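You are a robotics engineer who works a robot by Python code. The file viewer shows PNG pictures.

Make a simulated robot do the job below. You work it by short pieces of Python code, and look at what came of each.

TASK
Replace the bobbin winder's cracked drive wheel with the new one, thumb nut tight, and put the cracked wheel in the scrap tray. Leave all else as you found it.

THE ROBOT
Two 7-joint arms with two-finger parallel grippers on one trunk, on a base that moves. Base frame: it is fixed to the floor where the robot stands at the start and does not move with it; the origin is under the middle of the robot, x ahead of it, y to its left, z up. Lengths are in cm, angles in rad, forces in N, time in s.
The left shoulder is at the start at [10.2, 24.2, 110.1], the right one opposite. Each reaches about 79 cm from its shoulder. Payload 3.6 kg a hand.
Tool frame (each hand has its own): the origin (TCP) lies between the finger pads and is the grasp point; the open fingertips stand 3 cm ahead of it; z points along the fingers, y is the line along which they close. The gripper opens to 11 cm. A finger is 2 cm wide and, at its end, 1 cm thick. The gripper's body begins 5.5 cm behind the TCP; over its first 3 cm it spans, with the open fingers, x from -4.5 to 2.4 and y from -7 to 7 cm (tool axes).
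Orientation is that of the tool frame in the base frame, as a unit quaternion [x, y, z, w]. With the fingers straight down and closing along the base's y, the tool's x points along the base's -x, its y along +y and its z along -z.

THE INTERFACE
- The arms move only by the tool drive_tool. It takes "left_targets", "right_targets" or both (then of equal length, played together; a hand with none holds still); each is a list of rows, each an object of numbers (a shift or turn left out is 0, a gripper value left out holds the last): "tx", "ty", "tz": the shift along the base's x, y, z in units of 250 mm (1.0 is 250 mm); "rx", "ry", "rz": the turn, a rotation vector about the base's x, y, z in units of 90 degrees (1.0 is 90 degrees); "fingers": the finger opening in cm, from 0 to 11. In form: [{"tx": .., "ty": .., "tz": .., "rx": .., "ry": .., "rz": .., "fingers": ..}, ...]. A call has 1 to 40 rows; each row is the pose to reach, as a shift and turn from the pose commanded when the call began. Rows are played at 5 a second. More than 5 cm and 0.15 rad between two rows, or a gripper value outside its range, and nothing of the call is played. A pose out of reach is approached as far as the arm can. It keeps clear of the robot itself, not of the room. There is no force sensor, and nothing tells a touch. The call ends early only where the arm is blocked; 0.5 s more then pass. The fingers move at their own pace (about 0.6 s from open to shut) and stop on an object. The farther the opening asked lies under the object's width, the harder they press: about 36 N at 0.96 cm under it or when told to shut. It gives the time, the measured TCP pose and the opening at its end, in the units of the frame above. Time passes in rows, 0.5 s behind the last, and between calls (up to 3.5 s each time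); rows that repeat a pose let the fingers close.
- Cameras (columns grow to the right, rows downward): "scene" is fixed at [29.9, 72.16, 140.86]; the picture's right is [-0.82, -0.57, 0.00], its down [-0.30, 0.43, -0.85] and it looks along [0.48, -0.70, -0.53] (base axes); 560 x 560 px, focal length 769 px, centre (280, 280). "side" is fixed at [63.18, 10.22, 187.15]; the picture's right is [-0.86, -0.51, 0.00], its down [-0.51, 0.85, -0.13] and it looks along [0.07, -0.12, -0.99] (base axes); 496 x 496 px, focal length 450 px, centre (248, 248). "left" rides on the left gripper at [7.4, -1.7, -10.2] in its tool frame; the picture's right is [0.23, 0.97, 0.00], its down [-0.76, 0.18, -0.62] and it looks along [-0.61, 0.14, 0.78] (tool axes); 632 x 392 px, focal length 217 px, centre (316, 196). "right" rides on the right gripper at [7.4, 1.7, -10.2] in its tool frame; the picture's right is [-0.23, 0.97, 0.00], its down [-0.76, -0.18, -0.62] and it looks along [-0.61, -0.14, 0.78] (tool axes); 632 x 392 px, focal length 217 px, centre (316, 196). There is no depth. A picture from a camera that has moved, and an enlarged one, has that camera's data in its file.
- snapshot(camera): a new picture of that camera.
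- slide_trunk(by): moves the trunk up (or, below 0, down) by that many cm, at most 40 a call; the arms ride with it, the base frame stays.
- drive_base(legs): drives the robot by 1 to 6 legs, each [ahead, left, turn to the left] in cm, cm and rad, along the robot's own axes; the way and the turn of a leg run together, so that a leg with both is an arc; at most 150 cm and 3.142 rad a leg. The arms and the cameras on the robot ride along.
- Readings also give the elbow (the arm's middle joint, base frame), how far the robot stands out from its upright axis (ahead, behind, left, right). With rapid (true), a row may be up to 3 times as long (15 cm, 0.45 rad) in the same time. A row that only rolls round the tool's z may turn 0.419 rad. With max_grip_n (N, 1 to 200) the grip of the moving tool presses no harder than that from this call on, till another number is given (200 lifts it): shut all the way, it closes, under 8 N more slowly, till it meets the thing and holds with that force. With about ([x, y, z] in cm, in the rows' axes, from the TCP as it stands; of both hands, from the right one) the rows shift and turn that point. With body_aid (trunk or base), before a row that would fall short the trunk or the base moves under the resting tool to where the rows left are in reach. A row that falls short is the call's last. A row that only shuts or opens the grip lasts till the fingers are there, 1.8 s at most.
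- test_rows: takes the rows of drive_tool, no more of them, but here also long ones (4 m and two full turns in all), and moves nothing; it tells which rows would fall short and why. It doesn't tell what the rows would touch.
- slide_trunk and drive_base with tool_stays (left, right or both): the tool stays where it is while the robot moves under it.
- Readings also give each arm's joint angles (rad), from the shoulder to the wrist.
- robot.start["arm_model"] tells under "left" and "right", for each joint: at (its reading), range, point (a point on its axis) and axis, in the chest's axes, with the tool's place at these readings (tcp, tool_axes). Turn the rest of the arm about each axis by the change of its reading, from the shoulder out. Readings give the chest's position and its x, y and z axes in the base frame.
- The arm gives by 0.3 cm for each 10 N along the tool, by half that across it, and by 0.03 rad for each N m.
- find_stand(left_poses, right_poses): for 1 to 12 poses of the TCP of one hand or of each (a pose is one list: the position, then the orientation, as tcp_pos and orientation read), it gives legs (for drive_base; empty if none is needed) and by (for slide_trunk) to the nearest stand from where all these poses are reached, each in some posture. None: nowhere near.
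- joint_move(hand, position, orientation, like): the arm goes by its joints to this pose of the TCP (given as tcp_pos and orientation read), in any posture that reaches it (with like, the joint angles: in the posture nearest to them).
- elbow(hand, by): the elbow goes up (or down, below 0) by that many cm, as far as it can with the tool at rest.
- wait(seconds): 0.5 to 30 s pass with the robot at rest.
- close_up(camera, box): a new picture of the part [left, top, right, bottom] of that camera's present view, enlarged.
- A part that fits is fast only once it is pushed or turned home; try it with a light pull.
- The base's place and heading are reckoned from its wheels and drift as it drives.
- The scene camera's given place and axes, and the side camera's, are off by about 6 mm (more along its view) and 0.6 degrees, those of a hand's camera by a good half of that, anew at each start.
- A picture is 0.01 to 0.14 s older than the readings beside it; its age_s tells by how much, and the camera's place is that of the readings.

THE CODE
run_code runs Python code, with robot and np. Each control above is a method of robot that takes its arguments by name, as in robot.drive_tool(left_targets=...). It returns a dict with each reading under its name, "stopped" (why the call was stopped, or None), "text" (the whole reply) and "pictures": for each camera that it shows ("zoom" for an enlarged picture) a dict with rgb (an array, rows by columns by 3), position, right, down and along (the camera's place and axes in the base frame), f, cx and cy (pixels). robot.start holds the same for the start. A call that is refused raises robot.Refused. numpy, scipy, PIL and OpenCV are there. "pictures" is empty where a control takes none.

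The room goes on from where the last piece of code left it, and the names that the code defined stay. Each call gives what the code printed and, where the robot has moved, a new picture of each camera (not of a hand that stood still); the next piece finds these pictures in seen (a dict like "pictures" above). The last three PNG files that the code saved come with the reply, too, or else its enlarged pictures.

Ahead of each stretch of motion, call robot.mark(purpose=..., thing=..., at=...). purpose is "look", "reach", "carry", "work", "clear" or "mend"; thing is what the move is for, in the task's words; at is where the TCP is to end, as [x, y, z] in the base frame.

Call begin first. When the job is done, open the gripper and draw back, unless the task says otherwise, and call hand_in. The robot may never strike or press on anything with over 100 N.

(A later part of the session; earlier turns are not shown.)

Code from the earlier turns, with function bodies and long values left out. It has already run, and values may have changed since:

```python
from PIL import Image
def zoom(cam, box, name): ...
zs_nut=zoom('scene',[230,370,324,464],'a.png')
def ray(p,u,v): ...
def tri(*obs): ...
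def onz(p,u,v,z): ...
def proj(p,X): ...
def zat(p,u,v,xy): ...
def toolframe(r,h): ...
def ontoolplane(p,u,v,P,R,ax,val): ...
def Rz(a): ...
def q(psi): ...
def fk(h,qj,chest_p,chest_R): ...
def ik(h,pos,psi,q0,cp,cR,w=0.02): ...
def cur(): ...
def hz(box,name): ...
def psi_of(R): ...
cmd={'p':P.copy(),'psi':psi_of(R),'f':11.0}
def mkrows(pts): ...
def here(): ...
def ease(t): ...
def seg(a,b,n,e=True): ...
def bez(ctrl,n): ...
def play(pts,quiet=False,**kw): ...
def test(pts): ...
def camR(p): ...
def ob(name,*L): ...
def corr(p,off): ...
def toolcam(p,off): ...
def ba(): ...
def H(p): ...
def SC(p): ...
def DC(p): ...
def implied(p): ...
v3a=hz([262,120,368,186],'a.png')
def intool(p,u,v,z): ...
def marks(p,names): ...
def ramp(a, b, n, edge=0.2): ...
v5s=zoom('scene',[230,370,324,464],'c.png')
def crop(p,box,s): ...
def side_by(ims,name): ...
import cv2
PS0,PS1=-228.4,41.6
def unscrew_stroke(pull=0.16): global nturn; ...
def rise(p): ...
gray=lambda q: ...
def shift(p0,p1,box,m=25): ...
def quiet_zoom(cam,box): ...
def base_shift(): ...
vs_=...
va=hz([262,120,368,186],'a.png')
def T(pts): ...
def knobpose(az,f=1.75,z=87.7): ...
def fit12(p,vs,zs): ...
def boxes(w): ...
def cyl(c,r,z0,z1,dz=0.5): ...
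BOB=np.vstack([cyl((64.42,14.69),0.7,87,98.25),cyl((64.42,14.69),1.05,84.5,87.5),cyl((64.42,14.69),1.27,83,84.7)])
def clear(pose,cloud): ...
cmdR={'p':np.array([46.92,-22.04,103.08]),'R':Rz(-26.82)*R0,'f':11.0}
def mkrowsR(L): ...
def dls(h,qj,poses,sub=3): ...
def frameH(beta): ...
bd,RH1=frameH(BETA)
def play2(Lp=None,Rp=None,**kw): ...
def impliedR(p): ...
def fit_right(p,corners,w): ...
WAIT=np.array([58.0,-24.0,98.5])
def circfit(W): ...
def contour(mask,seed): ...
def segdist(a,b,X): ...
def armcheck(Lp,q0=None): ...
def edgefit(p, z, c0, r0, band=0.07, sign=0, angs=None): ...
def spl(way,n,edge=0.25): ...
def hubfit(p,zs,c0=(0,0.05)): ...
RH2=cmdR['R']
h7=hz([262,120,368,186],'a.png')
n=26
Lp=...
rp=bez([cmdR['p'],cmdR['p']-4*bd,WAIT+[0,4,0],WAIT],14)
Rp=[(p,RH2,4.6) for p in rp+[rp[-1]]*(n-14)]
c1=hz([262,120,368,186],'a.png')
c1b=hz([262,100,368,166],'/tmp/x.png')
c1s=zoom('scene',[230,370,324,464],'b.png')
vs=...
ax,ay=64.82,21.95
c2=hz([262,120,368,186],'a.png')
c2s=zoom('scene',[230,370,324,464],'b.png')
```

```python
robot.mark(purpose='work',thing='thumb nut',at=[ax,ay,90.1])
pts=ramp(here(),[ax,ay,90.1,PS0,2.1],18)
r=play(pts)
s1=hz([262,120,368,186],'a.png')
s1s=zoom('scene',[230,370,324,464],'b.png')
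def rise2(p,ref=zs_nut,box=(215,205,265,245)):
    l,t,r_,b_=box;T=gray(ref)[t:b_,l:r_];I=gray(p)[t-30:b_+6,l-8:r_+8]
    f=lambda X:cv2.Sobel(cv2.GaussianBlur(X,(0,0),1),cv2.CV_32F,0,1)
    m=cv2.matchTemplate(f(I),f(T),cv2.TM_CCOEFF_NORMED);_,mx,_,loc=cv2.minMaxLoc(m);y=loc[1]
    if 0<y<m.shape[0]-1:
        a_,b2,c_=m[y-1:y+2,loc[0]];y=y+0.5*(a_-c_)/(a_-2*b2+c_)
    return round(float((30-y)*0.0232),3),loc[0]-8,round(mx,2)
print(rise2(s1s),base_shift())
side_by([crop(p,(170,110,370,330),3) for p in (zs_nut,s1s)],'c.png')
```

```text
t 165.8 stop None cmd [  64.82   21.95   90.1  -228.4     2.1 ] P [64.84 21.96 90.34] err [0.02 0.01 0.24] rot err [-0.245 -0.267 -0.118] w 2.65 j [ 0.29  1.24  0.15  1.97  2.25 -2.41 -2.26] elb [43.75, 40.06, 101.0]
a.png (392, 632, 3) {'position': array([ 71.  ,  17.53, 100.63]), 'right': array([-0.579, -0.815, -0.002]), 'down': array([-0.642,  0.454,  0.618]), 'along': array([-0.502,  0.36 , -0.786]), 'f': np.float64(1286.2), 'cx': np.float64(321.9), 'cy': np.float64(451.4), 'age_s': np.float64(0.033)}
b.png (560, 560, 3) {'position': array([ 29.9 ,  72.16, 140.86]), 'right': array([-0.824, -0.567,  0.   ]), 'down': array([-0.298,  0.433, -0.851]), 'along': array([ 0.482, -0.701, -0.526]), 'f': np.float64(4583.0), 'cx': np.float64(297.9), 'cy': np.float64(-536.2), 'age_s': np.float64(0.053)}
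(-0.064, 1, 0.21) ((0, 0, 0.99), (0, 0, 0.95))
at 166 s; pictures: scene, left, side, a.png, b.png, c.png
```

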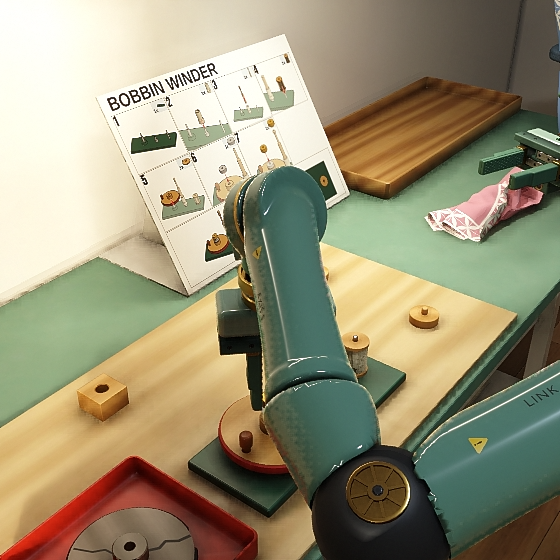

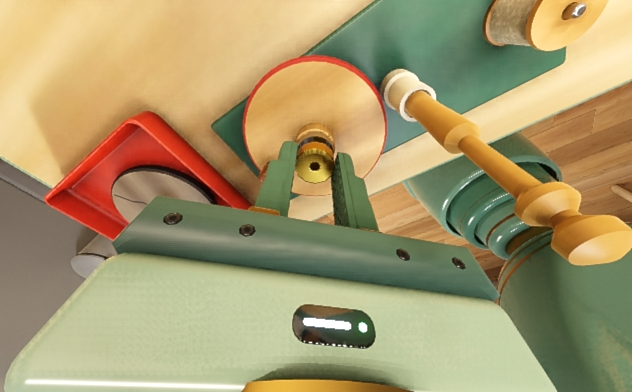

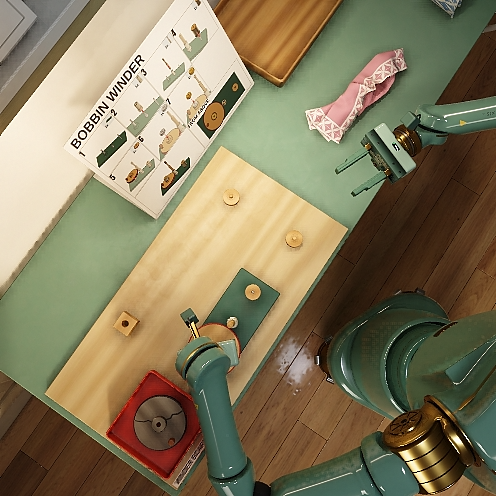

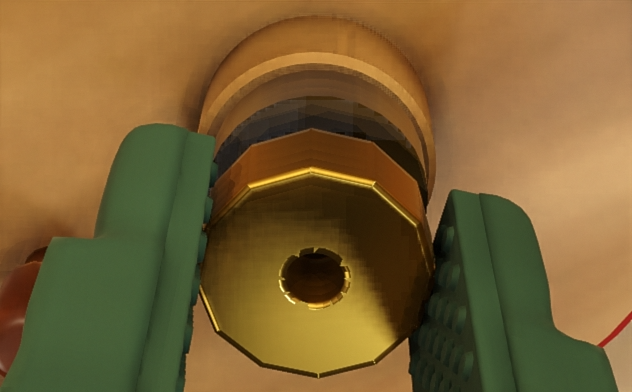

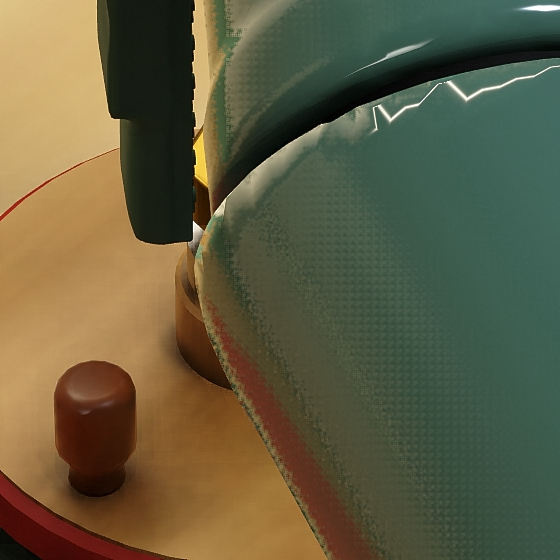

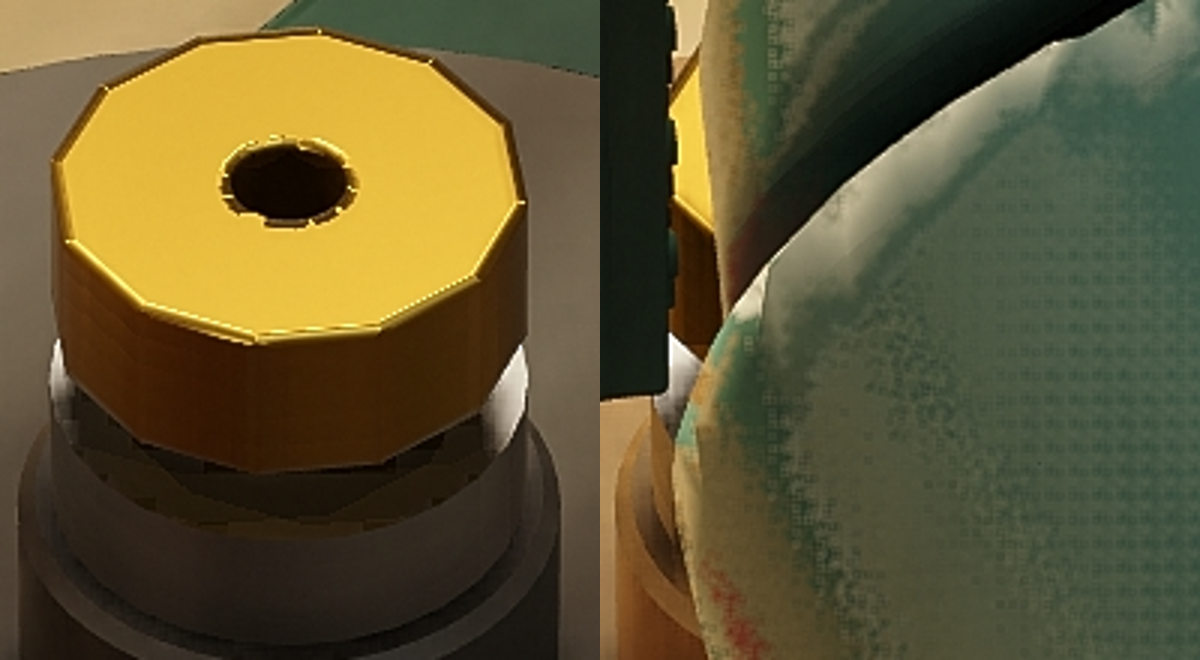

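```python
rho=0.33
def screw_stroke(turn=270,f=2.1,n2=15):
    global rho
    z0=89.95+rho
    h=here()
    pts=[np.r_[h[:4],3.8]]
    pts+=ramp(pts[-1],[ax,ay,z0,PS1,3.8],14)
    pts+=[pts[-1].copy(),np.r_[pts[-1][:4],f],np.r_[pts[-1][:4],f]]
    pts+=ramp(pts[-1],[ax,ay,z0-turn/3600-0.04,PS1-turn,f],n2)
    assert np.abs(np.diff(np.array(pts)[:,3])).max()<23.9
    r=play(pts);rho-=turn/3600
    return r
shots=[s1];sshots=[s1s]
for i in range(3):
    r=screw_stroke()
    bs=base_shift()
    shots.append(hz([262,120,368,186],'a.png'));sshots.append(quiet_zoom('scene',[230,370,324,464]))
    print(round(rho,3),bs,shift(s1,shots[-1],(230,150,400,200),12))
    if max(abs(x) for x in bs[0][:2])>3 or r['left_width']>2.72: break
side_by([crop(p,(270,5,360,185),3) for p in [v3a]+shots],'b.png')
side_by([crop(p,(170,110,250,330),3) for p in [zs_nut]+sshots],'c.png')
```

```text
t 173.5 stop None cmd [  64.82    21.95    90.165 -228.4      2.1  ] P [64.9  21.81 90.31] err [ 0.08  -0.14   0.145] rot err [ 0.152  0.058 -0.27 ] w 2.65 j [ 0.3   1.24  0.14  1.97  2.26 -2.43 -2.24] elb [43.83, 39.73, 101.02]
a.png (392, 632, 3) {'position': array([ 71.08,  17.47, 100.49]), 'right': array([-0.582, -0.814, -0.004]), 'down': array([-0.638,  0.452,  0.623]), 'along': array([-0.505,  0.365, -0.782]), 'f': np.float64(1286.2), 'cx': np.float64(321.9), 'cy': np.float64(451.4), 'age_s': np.float64(0.043)}
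0.255 ((1, 1, 0.98), (1, 0, 0.94)) (-1, 3, 0.98)
t 181.3 stop None cmd [  64.82   21.95   90.09 -228.4     2.1 ] P [64.86 22.03 90.11] err [0.04 0.08 0.02] rot err [ 0.104 -0.047 -0.118] w 2.65 j [ 0.25  1.31  0.12  1.97  2.21 -2.27 -2.33] elb [43.66, 40.87, 102.82]
a.png (392, 632, 3) {'position': array([ 71.02,  17.63, 100.46]), 'right': array([-0.578, -0.816,  0.001]), 'down': array([-0.637,  0.451,  0.625]), 'along': array([-0.51 ,  0.36 , -0.781]), 'f': np.float64(1286.2), 'cx': np.float64(321.9), 'cy': np.float64(451.4), 'age_s': np.float64(0.037)}
0.18 ((0, 0, 0.98), (0, 0, 0.95)) (3, -8, 0.97)
t 189.4 stop None cmd [  64.82    21.95    90.015 -228.4      2.1  ] P [64.91 21.91 90.02] err [ 0.09  -0.04   0.005] rot err [ 0.256  0.011 -0.014] w 2.64 j [ 0.29  1.25  0.13  1.97  2.24 -2.39 -2.26] elb [44.04, 40.27, 101.27]
a.png (392, 632, 3) {'position': array([ 71.06,  17.67, 100.25]), 'right': array([-0.579, -0.815, -0.002]), 'down': array([-0.638,  0.452,  0.623]), 'along': array([-0.507,  0.362, -0.782]), 'f': np.float64(1286.2), 'cx': np.float64(321.9), 'cy': np.float64(451.4), 'age_s': np.float64(0.048)}
0.105 ((0, 1, 0.98), (1, 0, 0.94)) (1, -2, 0.97)
at 189 s; pictures: scene, right, side, a.png, b.png, c.png
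```

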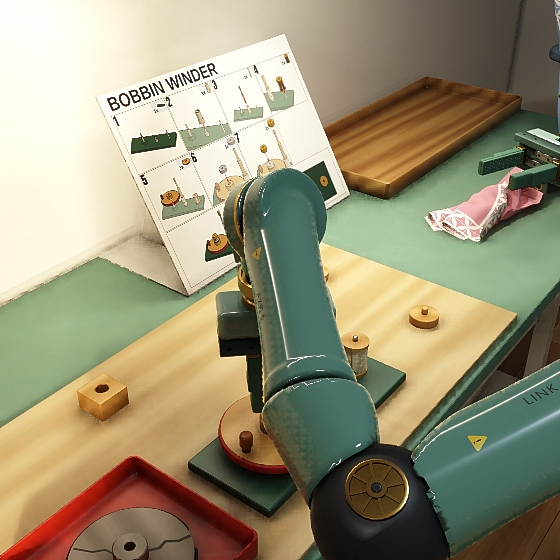

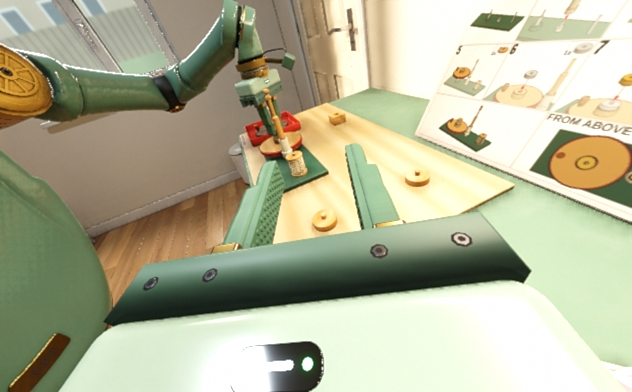

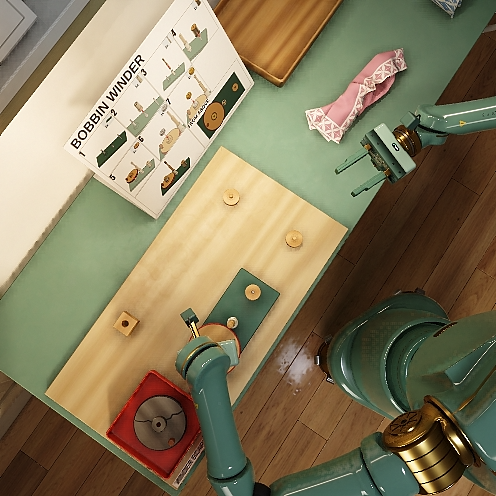

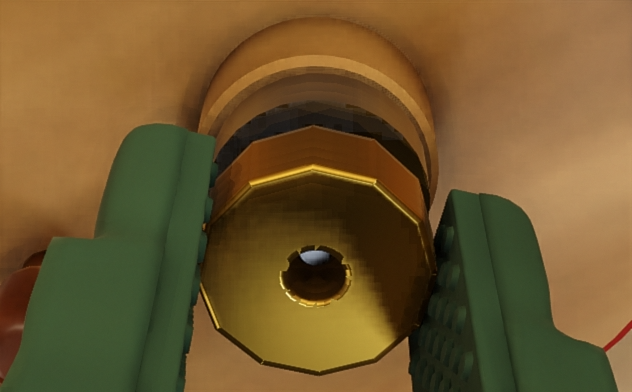

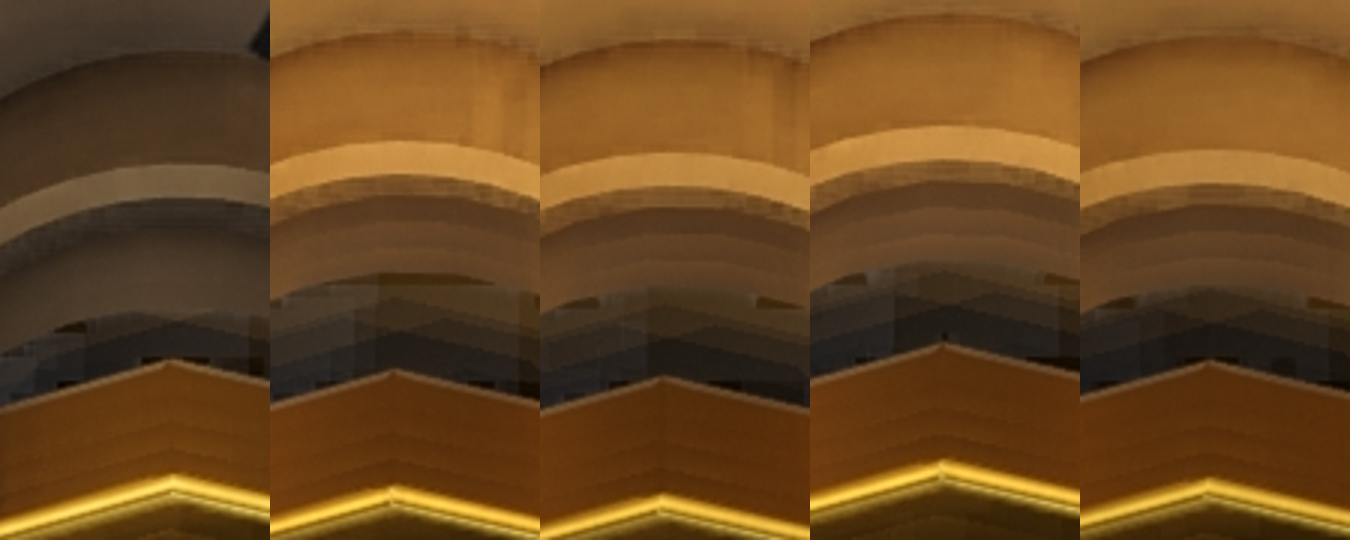

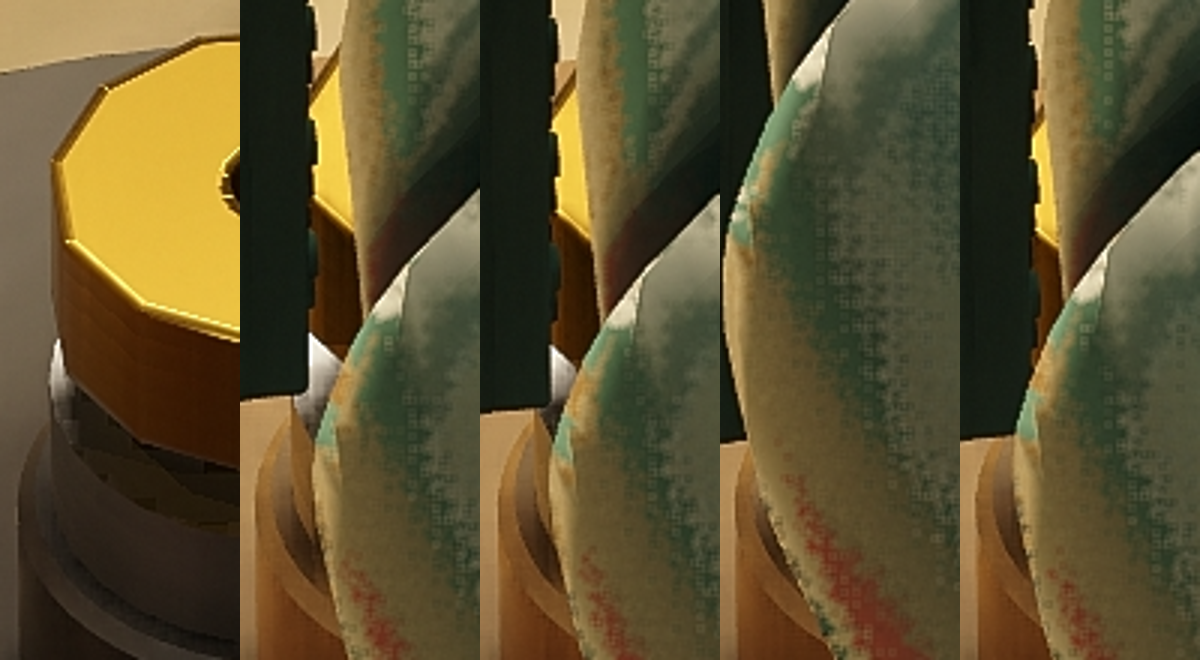

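```python
def regrip(psi=PS1,f=1.6,z=None):
    z0=89.95+rho if z is None else z
    h=here();n=max(4,int(np.ceil(abs(psi-h[3])/19.5)))
    pts=[np.r_[h[:4],3.8]]
    pts+=ramp(pts[-1],[ax,ay,z0,psi,3.8],n)
    pts+=[pts[-1].copy(),np.r_[pts[-1][:4],f],np.r_[pts[-1][:4],f]]
    return play(pts)
r=regrip()
g1=hz([262,120,368,186],'a.png')
g1s=zoom('scene',[230,370,324,464],'b.png')
print(rise(g1s),base_shift())
side_by([crop(p,(170,110,250,330),4) for p in [zs_nut,v5s,g1s]],'c.png')
```

```text
t 193.9 stop None cmd [64.82  21.95  90.055 41.6    1.6  ] P [64.94 21.94 90.04] err [ 0.12  -0.01  -0.015] rot err [0.24  0.336 0.236] w 2.64 j [ 0.01  1.55  0.19  1.96  2.14 -1.89  2.19] elb [44.0, 41.92, 109.68]
a.png (392, 632, 3) {'position': array([ 60.63,  15.81, 100.25]), 'right': array([-0.819,  0.574,  0.005]), 'down': array([0.452, 0.639, 0.622]), 'along': array([ 0.354,  0.512, -0.783]), 'f': np.float64(1286.2), 'cx': np.float64(321.9), 'cy': np.float64(451.4), 'age_s': np.float64(0.054)}
b.png (560, 560, 3) {'position': array([ 29.9 ,  72.16, 140.86]), 'right': array([-0.824, -0.567,  0.   ]), 'down': array([-0.298,  0.433, -0.851]), 'along': array([ 0.482, -0.701, -0.526]), 'f': np.float64(4583.0), 'cx': np.float64(297.9), 'cy': np.float64(-536.2), 'age_s': np.float64(0.04)}
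(0.052, 2, 0.91) ((1, 1, 0.99), (1, 1, 0.91))
at 194 s; pictures: scene, right, left, side, a.png, b.png, c.png
```

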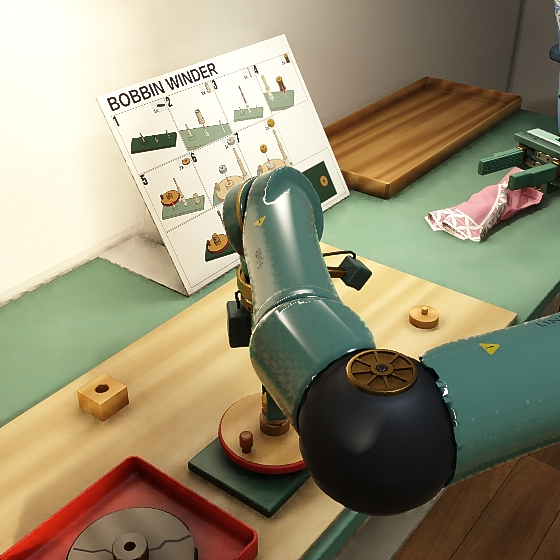

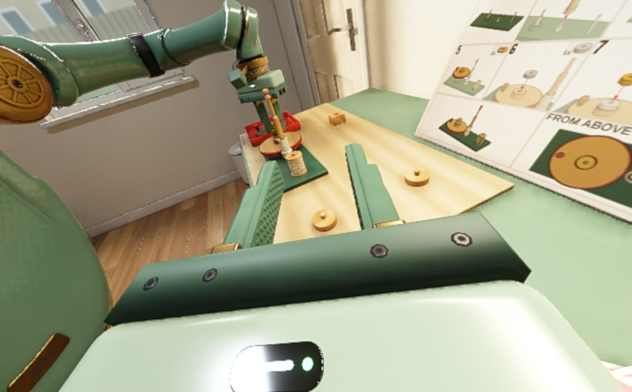

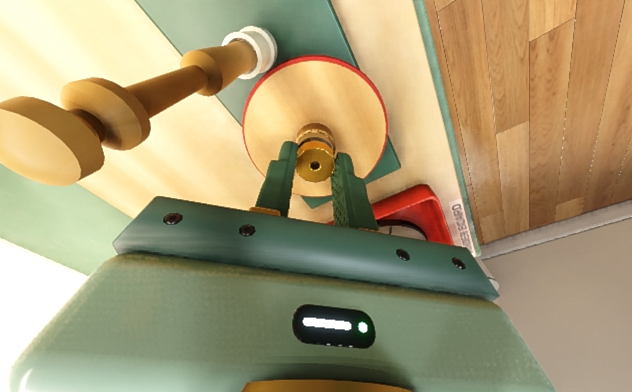

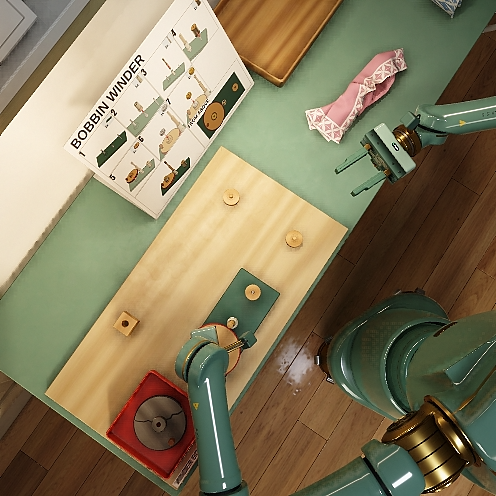

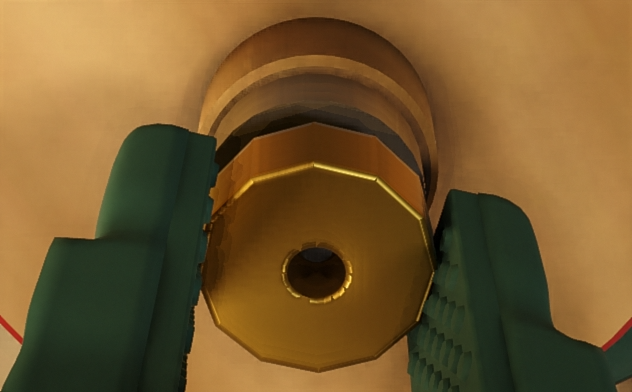

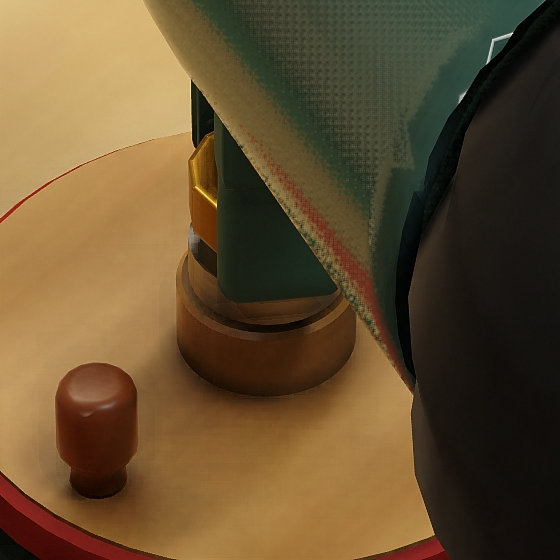

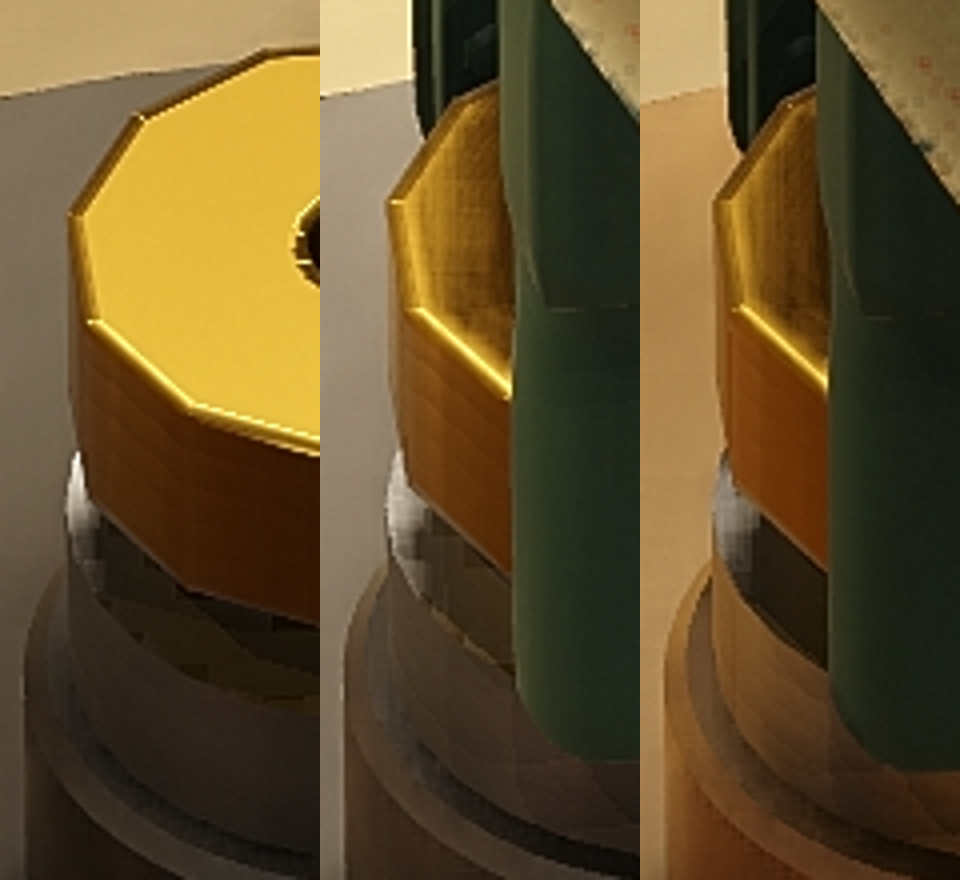

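```python
r=play(ramp(here(),[ax,ay,89.97,PS1-240,1.6],15));rho=0.035
print(base_shift())
g2=hz([262,120,368,186],'/tmp/x.png')
r=regrip(psi=-18.4,z=89.95)
g3_=hz([262,120,368,186],'a.png')
g3b=hz([130,0,500,230],'b.png')
g3s=zoom('scene',[180,300,410,530],'c.png')
g3d=quiet_zoom('side',[190,255,290,355])
print(base_shift())
```

```text
t 197.3 stop None cmd [  64.82   21.95   89.97 -198.4     1.6 ] P [64.86 21.92 89.98] err [ 0.04 -0.03  0.01] rot err [ 0.245  0.076 -0.242] w 2.6 j [ 0.28  1.3   0.1   1.97  2.21 -2.29 -1.8 ] elb [43.8, 40.74, 102.95]
((1, 1, 0.99), (1, 1, 0.88))
/tmp/x.png (392, 632, 3) {'position': array([ 72.49,  21.24, 100.29]), 'right': array([-0.095, -0.996, -0.002]), 'down': array([-0.776,  0.072,  0.627]), 'along': array([-0.624,  0.061, -0.779]), 'f': np.float64(1286.2), 'cx': np.float64(321.9), 'cy': np.float64(451.4), 'age_s': np.float64(0.025)}
t 201.1 stop None cmd [ 64.82  21.95  89.95 -18.4    1.6 ] P [64.74 21.96 90.  ] err [-0.08  0.01  0.05] rot err [ 0.018  0.113 -0.016] w 2.68 j [-0.01  1.54  0.22  1.97  2.15 -1.91  1.15] elb [44.14, 41.78, 109.38]
a.png (392, 632, 3) {'position': array([ 57.4 ,  22.66, 100.22]), 'right': array([ 0.09 ,  0.996, -0.   ]), 'down': array([ 0.781, -0.07 ,  0.621]), 'along': array([ 0.618, -0.056, -0.784]), 'f': np.float64(1286.2), 'cx': np.float64(321.9), 'cy': np.float64(451.4), 'age_s': np.float64(0.03)}
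b.png (392, 632, 3) {'position': array([ 57.4 ,  22.66, 100.22]), 'right': array([ 0.09 ,  0.996, -0.   ]), 'down': array([ 0.781, -0.07 ,  0.621]), 'along': array([ 0.618, -0.056, -0.784]), 'f': np.float64(369.1), 'cx': np.float64(317.7), 'cy': np.float64(334.1), 'age_s': np.float64(0.03)}
c.png (560, 560, 3) {'position': array([ 29.9 ,  72.16, 140.86]), 'right': array([-0.824, -0.567,  0.   ]), 'down': array([-0.298,  0.433, -0.851]), 'along': array([ 0.482, -0.701, -0.526]), 'f': np.float64(1873.1), 'cx': np.float64(243.5), 'cy': np.float64(-48.7), 'age_s': np.float64(0.05)}
((1, 1, 0.98), (1, 1, 0.92))
at 201 s; pictures: scene, left, side, a.png, b.png, c.png
```

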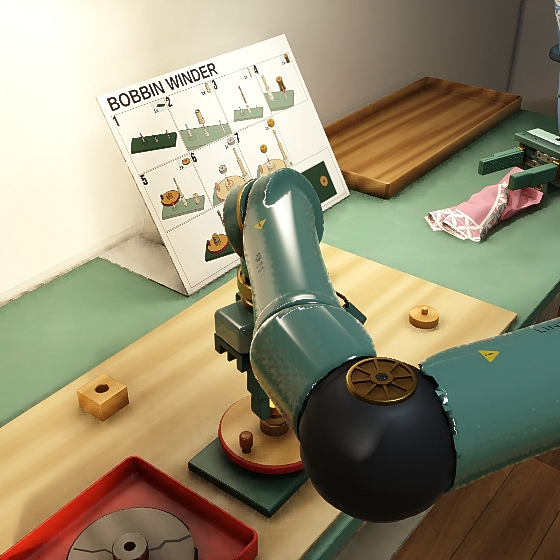

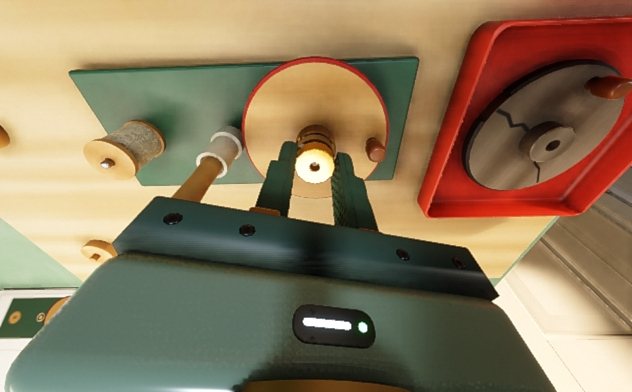

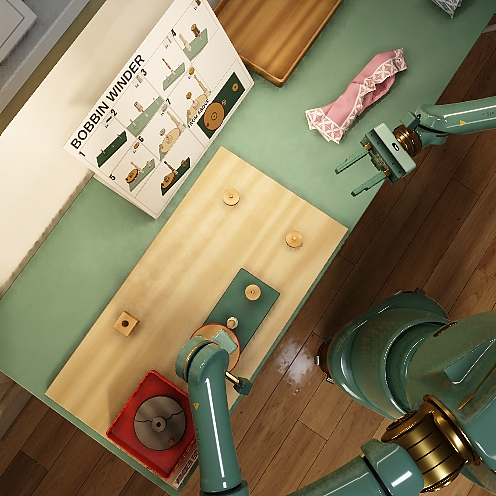

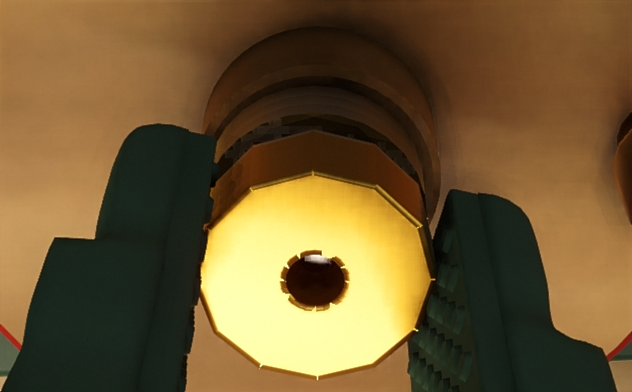

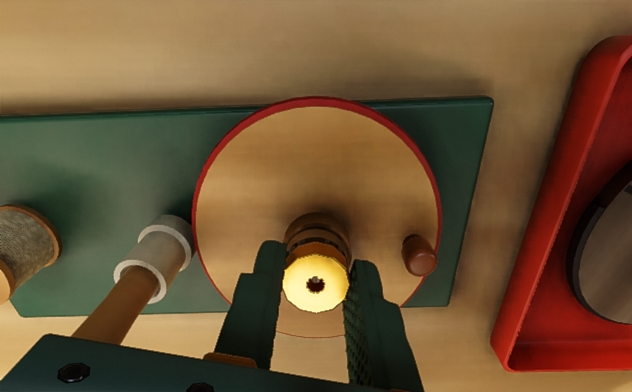

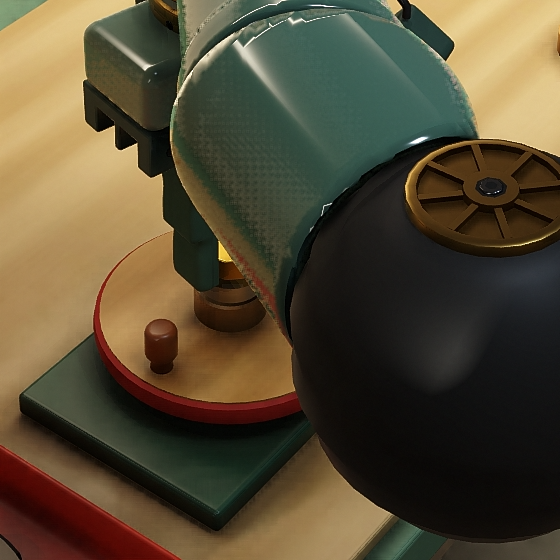

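```python
u,v=proj(DC(g3d),[63.91,6.51,86.2]);SPB=(int(u)-48,int(v)-48,int(u)+48,int(v)+48)
def base_rot():
    p=quiet_zoom('side',[190,255,290,355]);s=shift(g3d,p,SPB,70)
    return round(float(np.hypot(s[0],s[1])*101/g3d['f']/15.5*57.3),1),s
def state_tight():
    p=quiet_zoom('left',[262,120,368,186])
    P,R=cur();lag=(psi_of(R)-cmd['psi']+180)%360-180
    sl=shift(g3_,p,(285,122,345,185),45)
    return lag,base_rot(),sl,p
tl=[]
for step in [70,20,15,15,15,15]:
    r=play(ramp(here(),[ax,ay,89.93,cmd['psi']-step,1.6],max(2,int(step/10))))
    lag,br,sl,p=state_tight();tl.append(p)
    print('  turned',round(-18.4-cmd['psi']),'lag',round(lag,2),'base',br,'nut vertex shift',sl)
    if lag>0.9 or br[0]>0.8 or abs(sl[0])>7 or r['left_width']>2.74: break
Image.fromarray(p['rgb']).save('a.png')
g4s=zoom('scene',[180,300,410,530],'c.png')
```

```text
t 202.9 stop None cmd [ 64.82  21.95  89.93 -88.4    1.6 ] P [64.74 21.96 89.98] err [-0.08  0.01  0.05] rot err [ 0.082 -0.08   0.021] w 2.66 j [ 0.02  1.53  0.18  1.97  2.14 -1.91 -0.07] elb [43.79, 41.78, 109.43]
  turned 70 lag 0.02 base (0.0, (0, 0, 1.0)) nut vertex shift (0, 1, 0.9)
t 203.7 stop None cmd [  64.82   21.95   89.93 -108.4     1.6 ] P [64.75 21.96 89.97] err [-0.07  0.01  0.04] rot err [ 0.067 -0.093 -0.152] w 2.66 j [ 0.05  1.53  0.16  1.97  2.14 -1.91 -0.42] elb [43.82, 41.7, 109.31]
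  turned 90 lag -0.15 base (0.0, (0, 0, 1.0)) nut vertex shift (-6, -6, 0.79)
t 204.5 stop None cmd [  64.82   21.95   89.93 -123.4     1.6 ] P [64.75 21.95 89.97] err [-0.07  0.    0.04] rot err [ 0.256  0.008 -0.037] w 2.66 j [ 0.16  1.5   0.07  1.97  2.14 -1.96 -0.66] elb [43.91, 41.55, 108.34]
  turned 105 lag -0.04 base (0.0, (0, 0, 1.0)) nut vertex shift (-3, -7, 0.76)
t 205.2 stop None cmd [  64.82   21.95   89.93 -138.4     1.6 ] P [64.75 21.95 89.96] err [-0.07  0.    0.03] rot err [ 0.362  0.015 -0.019] w 2.66 j [ 0.19  1.46  0.07  1.97  2.15 -2.01 -0.89] elb [43.38, 41.83, 107.29]
  turned 120 lag -0.02 base (0.0, (0, 0, 1.0)) nut vertex shift (-1, -7, 0.79)
t 205.9 stop None cmd [  64.82   21.95   89.93 -153.4     1.6 ] P [64.75 21.95 89.96] err [-0.07  0.    0.03] rot err [0.223 0.053 0.36 ] w 2.64 j [ 0.21  1.43  0.07  1.97  2.15 -2.06 -1.12] elb [43.96, 41.43, 106.01]
  turned 135 lag 0.36 base (0.0, (0, 0, 0.99)) nut vertex shift (6, -5, 0.8)
t 206.8 stop None cmd [  64.82   21.95   89.93 -168.4     1.6 ] P [64.76 21.95 89.97] err [-0.06  0.    0.04] rot err [-0.114 -0.012  0.916] w 2.64 j [ 0.22  1.38  0.09  1.97  2.17 -2.15 -1.34] elb [43.68, 41.15, 104.88]
  turned 150 lag 0.92 base (0.0, (0, 0, 0.99)) nut vertex shift (5, -4, 0.86)
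c.png (560, 560, 3) {'position': array([ 29.9 ,  72.16, 140.86]), 'right': array([-0.824, -0.567,  0.   ]), 'down': array([-0.298,  0.433, -0.851]), 'along': array([ 0.482, -0.701, -0.526]), 'f': np.float64(1873.1), 'cx': np.float64(243.5), 'cy': np.float64(-48.7), 'age_s': np.float64(0.04)}
at 207 s; pictures: scene, right, left, side, a.png, c.png
```

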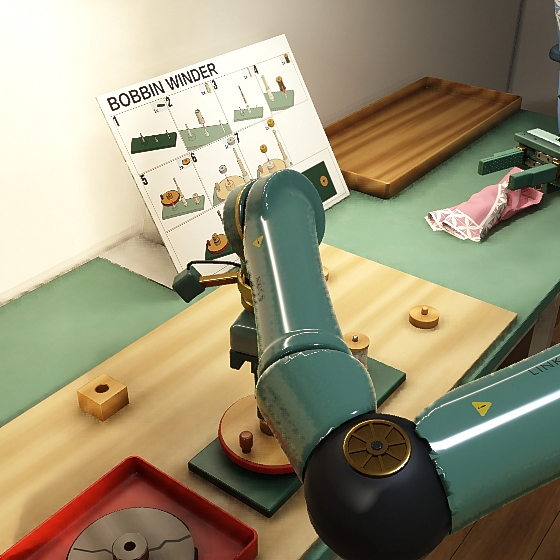

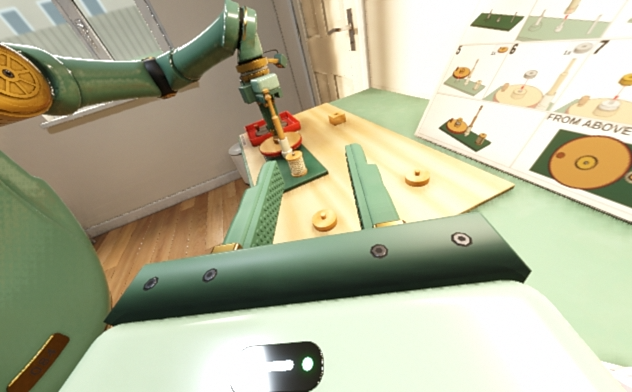

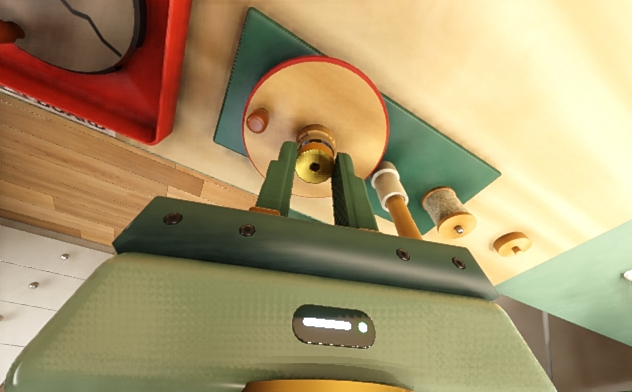

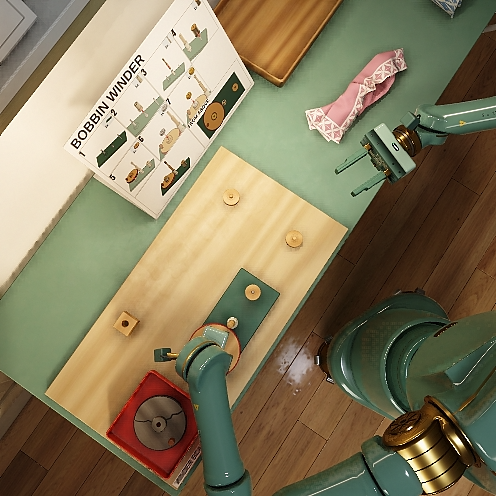

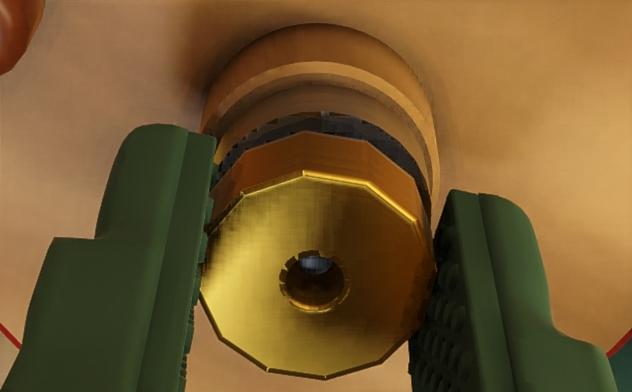

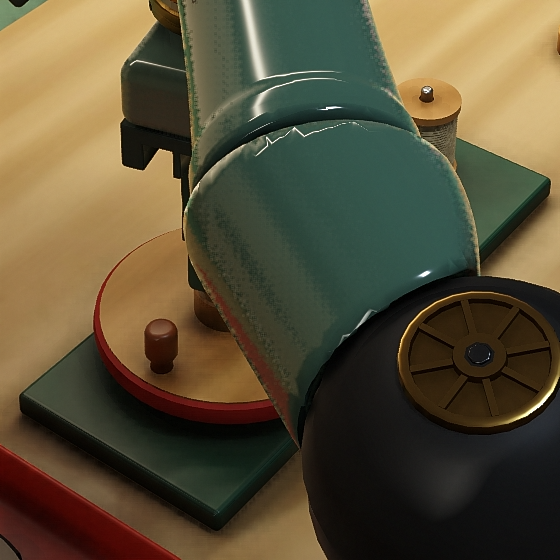

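```python
side_by([crop(p,(260,115,400,200),3) for p in [g3_]+tl[3:]],'a.png')
fit12(tl[-1],[(303,171),(366,180),(417,218),(436,269),(424,323),(385,363),(326,380),(268,371),(220,340),(200,289),(205,236),(241,193)],[2.1])
fit12(g3_,[(313,172),(376,185),(421,225),(435,279),(417,330),(376,366),(317,379),(259,366),(215,333),(199,280),(208,228),(249,187)],[2.1])
```

```text
2.1 [-0.066  0.018  2.1  ] 1.376 vertex phase 11.1
2.1 [-0.064  0.011  2.1  ] 1.367 vertex phase -14.1
at 207 s; pictures: a.png
```

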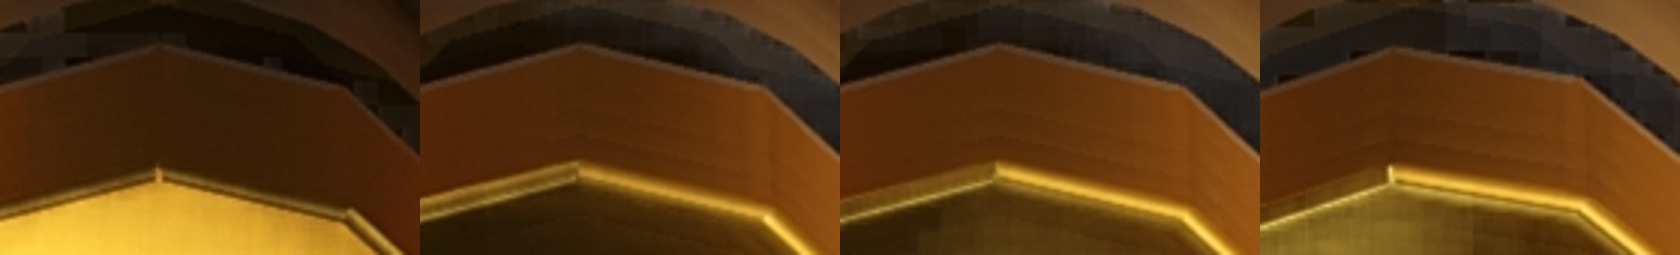

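```python
r=play(ramp(here(),[ax,ay,89.93,cmd['psi']-8,1.6],3))
lag,br,sl,p=state_tight();tl.append(p)
print('lag',lag,br,r['left_width'])
Image.fromarray(p['rgb']).save('a.png')
side_by([crop(p,(260,115,400,200),3) for p in tl[4:]],'b.png')
```

```text
t 207.8 stop None cmd [  64.82   21.95   89.93 -176.4     1.6 ] P [64.77 21.95 89.97] err [-0.05  0.    0.04] rot err [-0.004  0.115  0.871] w 2.66 j [ 0.24  1.36  0.09  1.96  2.18 -2.18 -1.46] elb [43.55, 41.06, 104.18]
lag 0.871278261170005 (0.0, (0, 0, 0.99)) 2.66
at 208 s; pictures: scene, left, side, a.png, b.png
```

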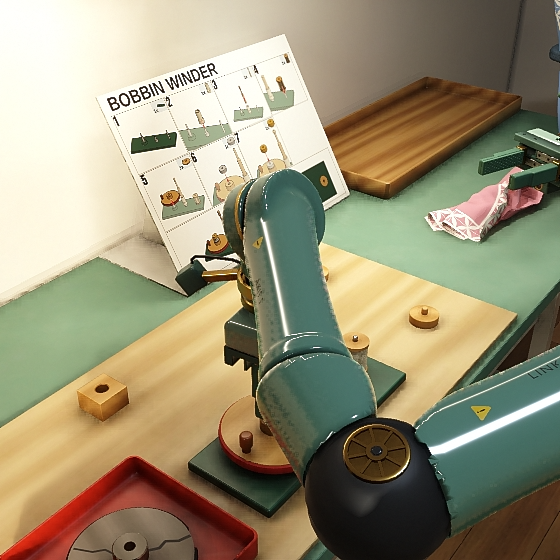

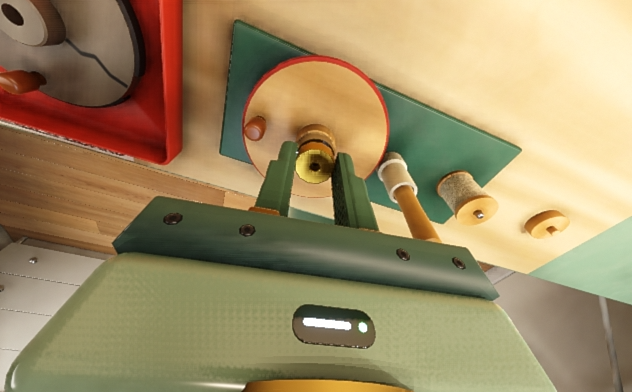

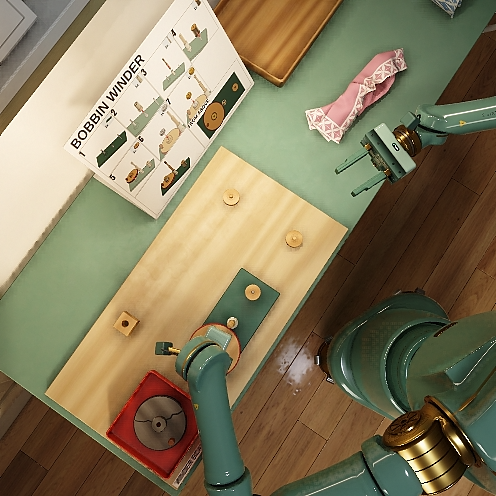

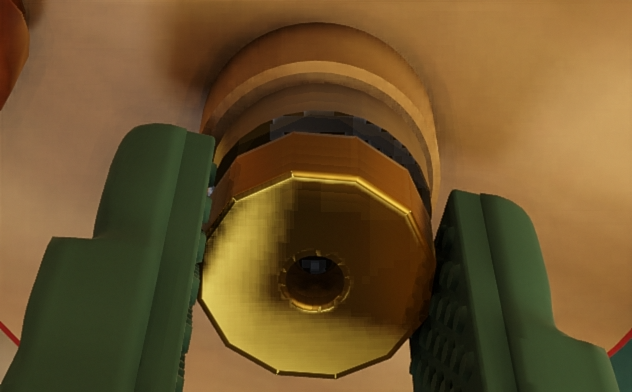

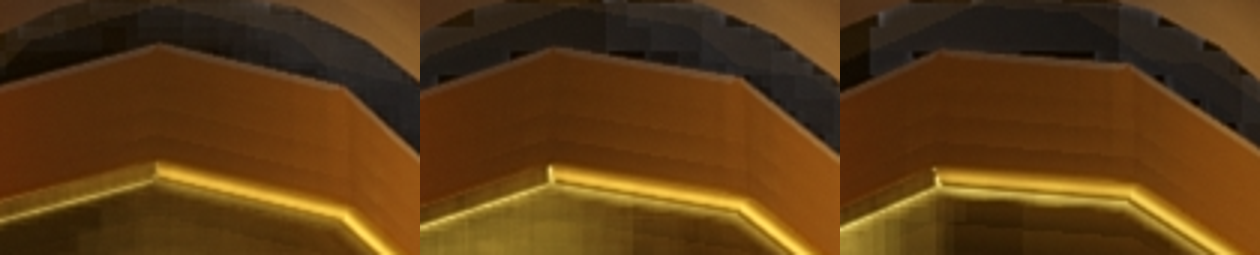

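```python
h=here();ps_=h[3]
end=[52,30,104,ps_+30,11]
Lp=[np.r_[h[:4],4.2],np.r_[h[:2],90.8,ps_,4.4],np.r_[h[:2],92.5,ps_,4.4]]
Lp+=bez([Lp[-1],[ax,ay+0.3,99,ps_,4.4],[62,25,103,ps_+8,6],end],12)
print([round(float(clear(p,BOB)),1) for p in Lp]);out=armcheck(Lp)
Rp=[(WAIT,RH2,4.6)]*3+[(WAIT,RH2,4.6+6.4*(k+1)/12) for k in range(12)]
print(robot.test_rows(left_targets=mkrows(Lp),right_targets=mkrowsR(Rp))['text'])
robot.mark(purpose='clear',thing='thumb nut',at=end[:3])
r=play2(Lp,Rp)
f1=zoom('scene',[230,370,324,464],'/tmp/x.png')
f2=zoom('scene',[170,250,460,540],'b.png')
f3=zoom('side',[90,170,360,490],'c.png')
side_by([zs_nut['rgb'],f1['rgb']],'a.png')
```

```text
[0.9, 0.9, 0.9, 1.2, 2.2, 3.1, 3.4, 3.9, 4.8, 6.0, 7.2, 8.7, 10.2, 11.6, 12.7]
arm clearance 5.5 max err 3.35 end [-1.152  1.165  1.948  2.243  2.862 -2.69  -0.623] [ 31.821  46.327 109.859]
left hand would fall short: row 13, 14, 15 (row 13: joint 1, 5 at its end (1 is at the shoulder); short by 1.2 cm and 0.035 rad; another posture of the arm reaches the last pose; with body_aid the robot looks for a place from which the rows are in reach)
t 211.2 None
 L [ 56.16  27.73 103.21] err [ 4.16 -2.27 -0.79] [-0.197 -0.539 -9.114] w 9.33 [-1.1   1.31  1.81  2.17  2.88 -2.62 -0.79] [36.31, 45.05, 109.76]
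 R [ 57.94 -24.04  98.63] err [-0.06 -0.04  0.13] [ 0.025  0.112 -0.07 ] w 9.95 [ 1.99  0.41 -2.26  1.51 -1.99 -0.98  0.99] [27.2, -50.31, 114.02]
/tmp/x.png (560, 560, 3) {'position': array([ 29.9 ,  72.16, 140.86]), 'right': array([-0.824, -0.567,  0.   ]), 'down': array([-0.298,  0.433, -0.851]), 'along': array([ 0.482, -0.701, -0.526]), 'f': np.float64(4583.0), 'cx': np.float64(297.9), 'cy': np.float64(-536.2), 'age_s': np.float64(0.036)}
b.png (560, 560, 3) {'position': array([ 29.9 ,  72.16, 140.86]), 'right': array([-0.824, -0.567,  0.   ]), 'down': array([-0.298,  0.433, -0.851]), 'along': array([ 0.482, -0.701, -0.526]), 'f': np.float64(1485.5), 'cx': np.float64(212.4), 'cy': np.float64(57.9), 'age_s': np.float64(0.036)}
c.png (496, 496, 3) {'position': array([ 63.18,  10.22, 187.15]), 'right': array([-0.859, -0.511,  0.   ]), 'down': array([-0.507,  0.852, -0.134]), 'along': array([ 0.068, -0.115, -0.991]), 'f': np.float64(697.4), 'cx': np.float64(283.6), 'cy': np.float64(120.9), 'age_s': np.float64(0.021)}
at 211 s; pictures: scene, right, left, side, b.png, c.png, a.png
```

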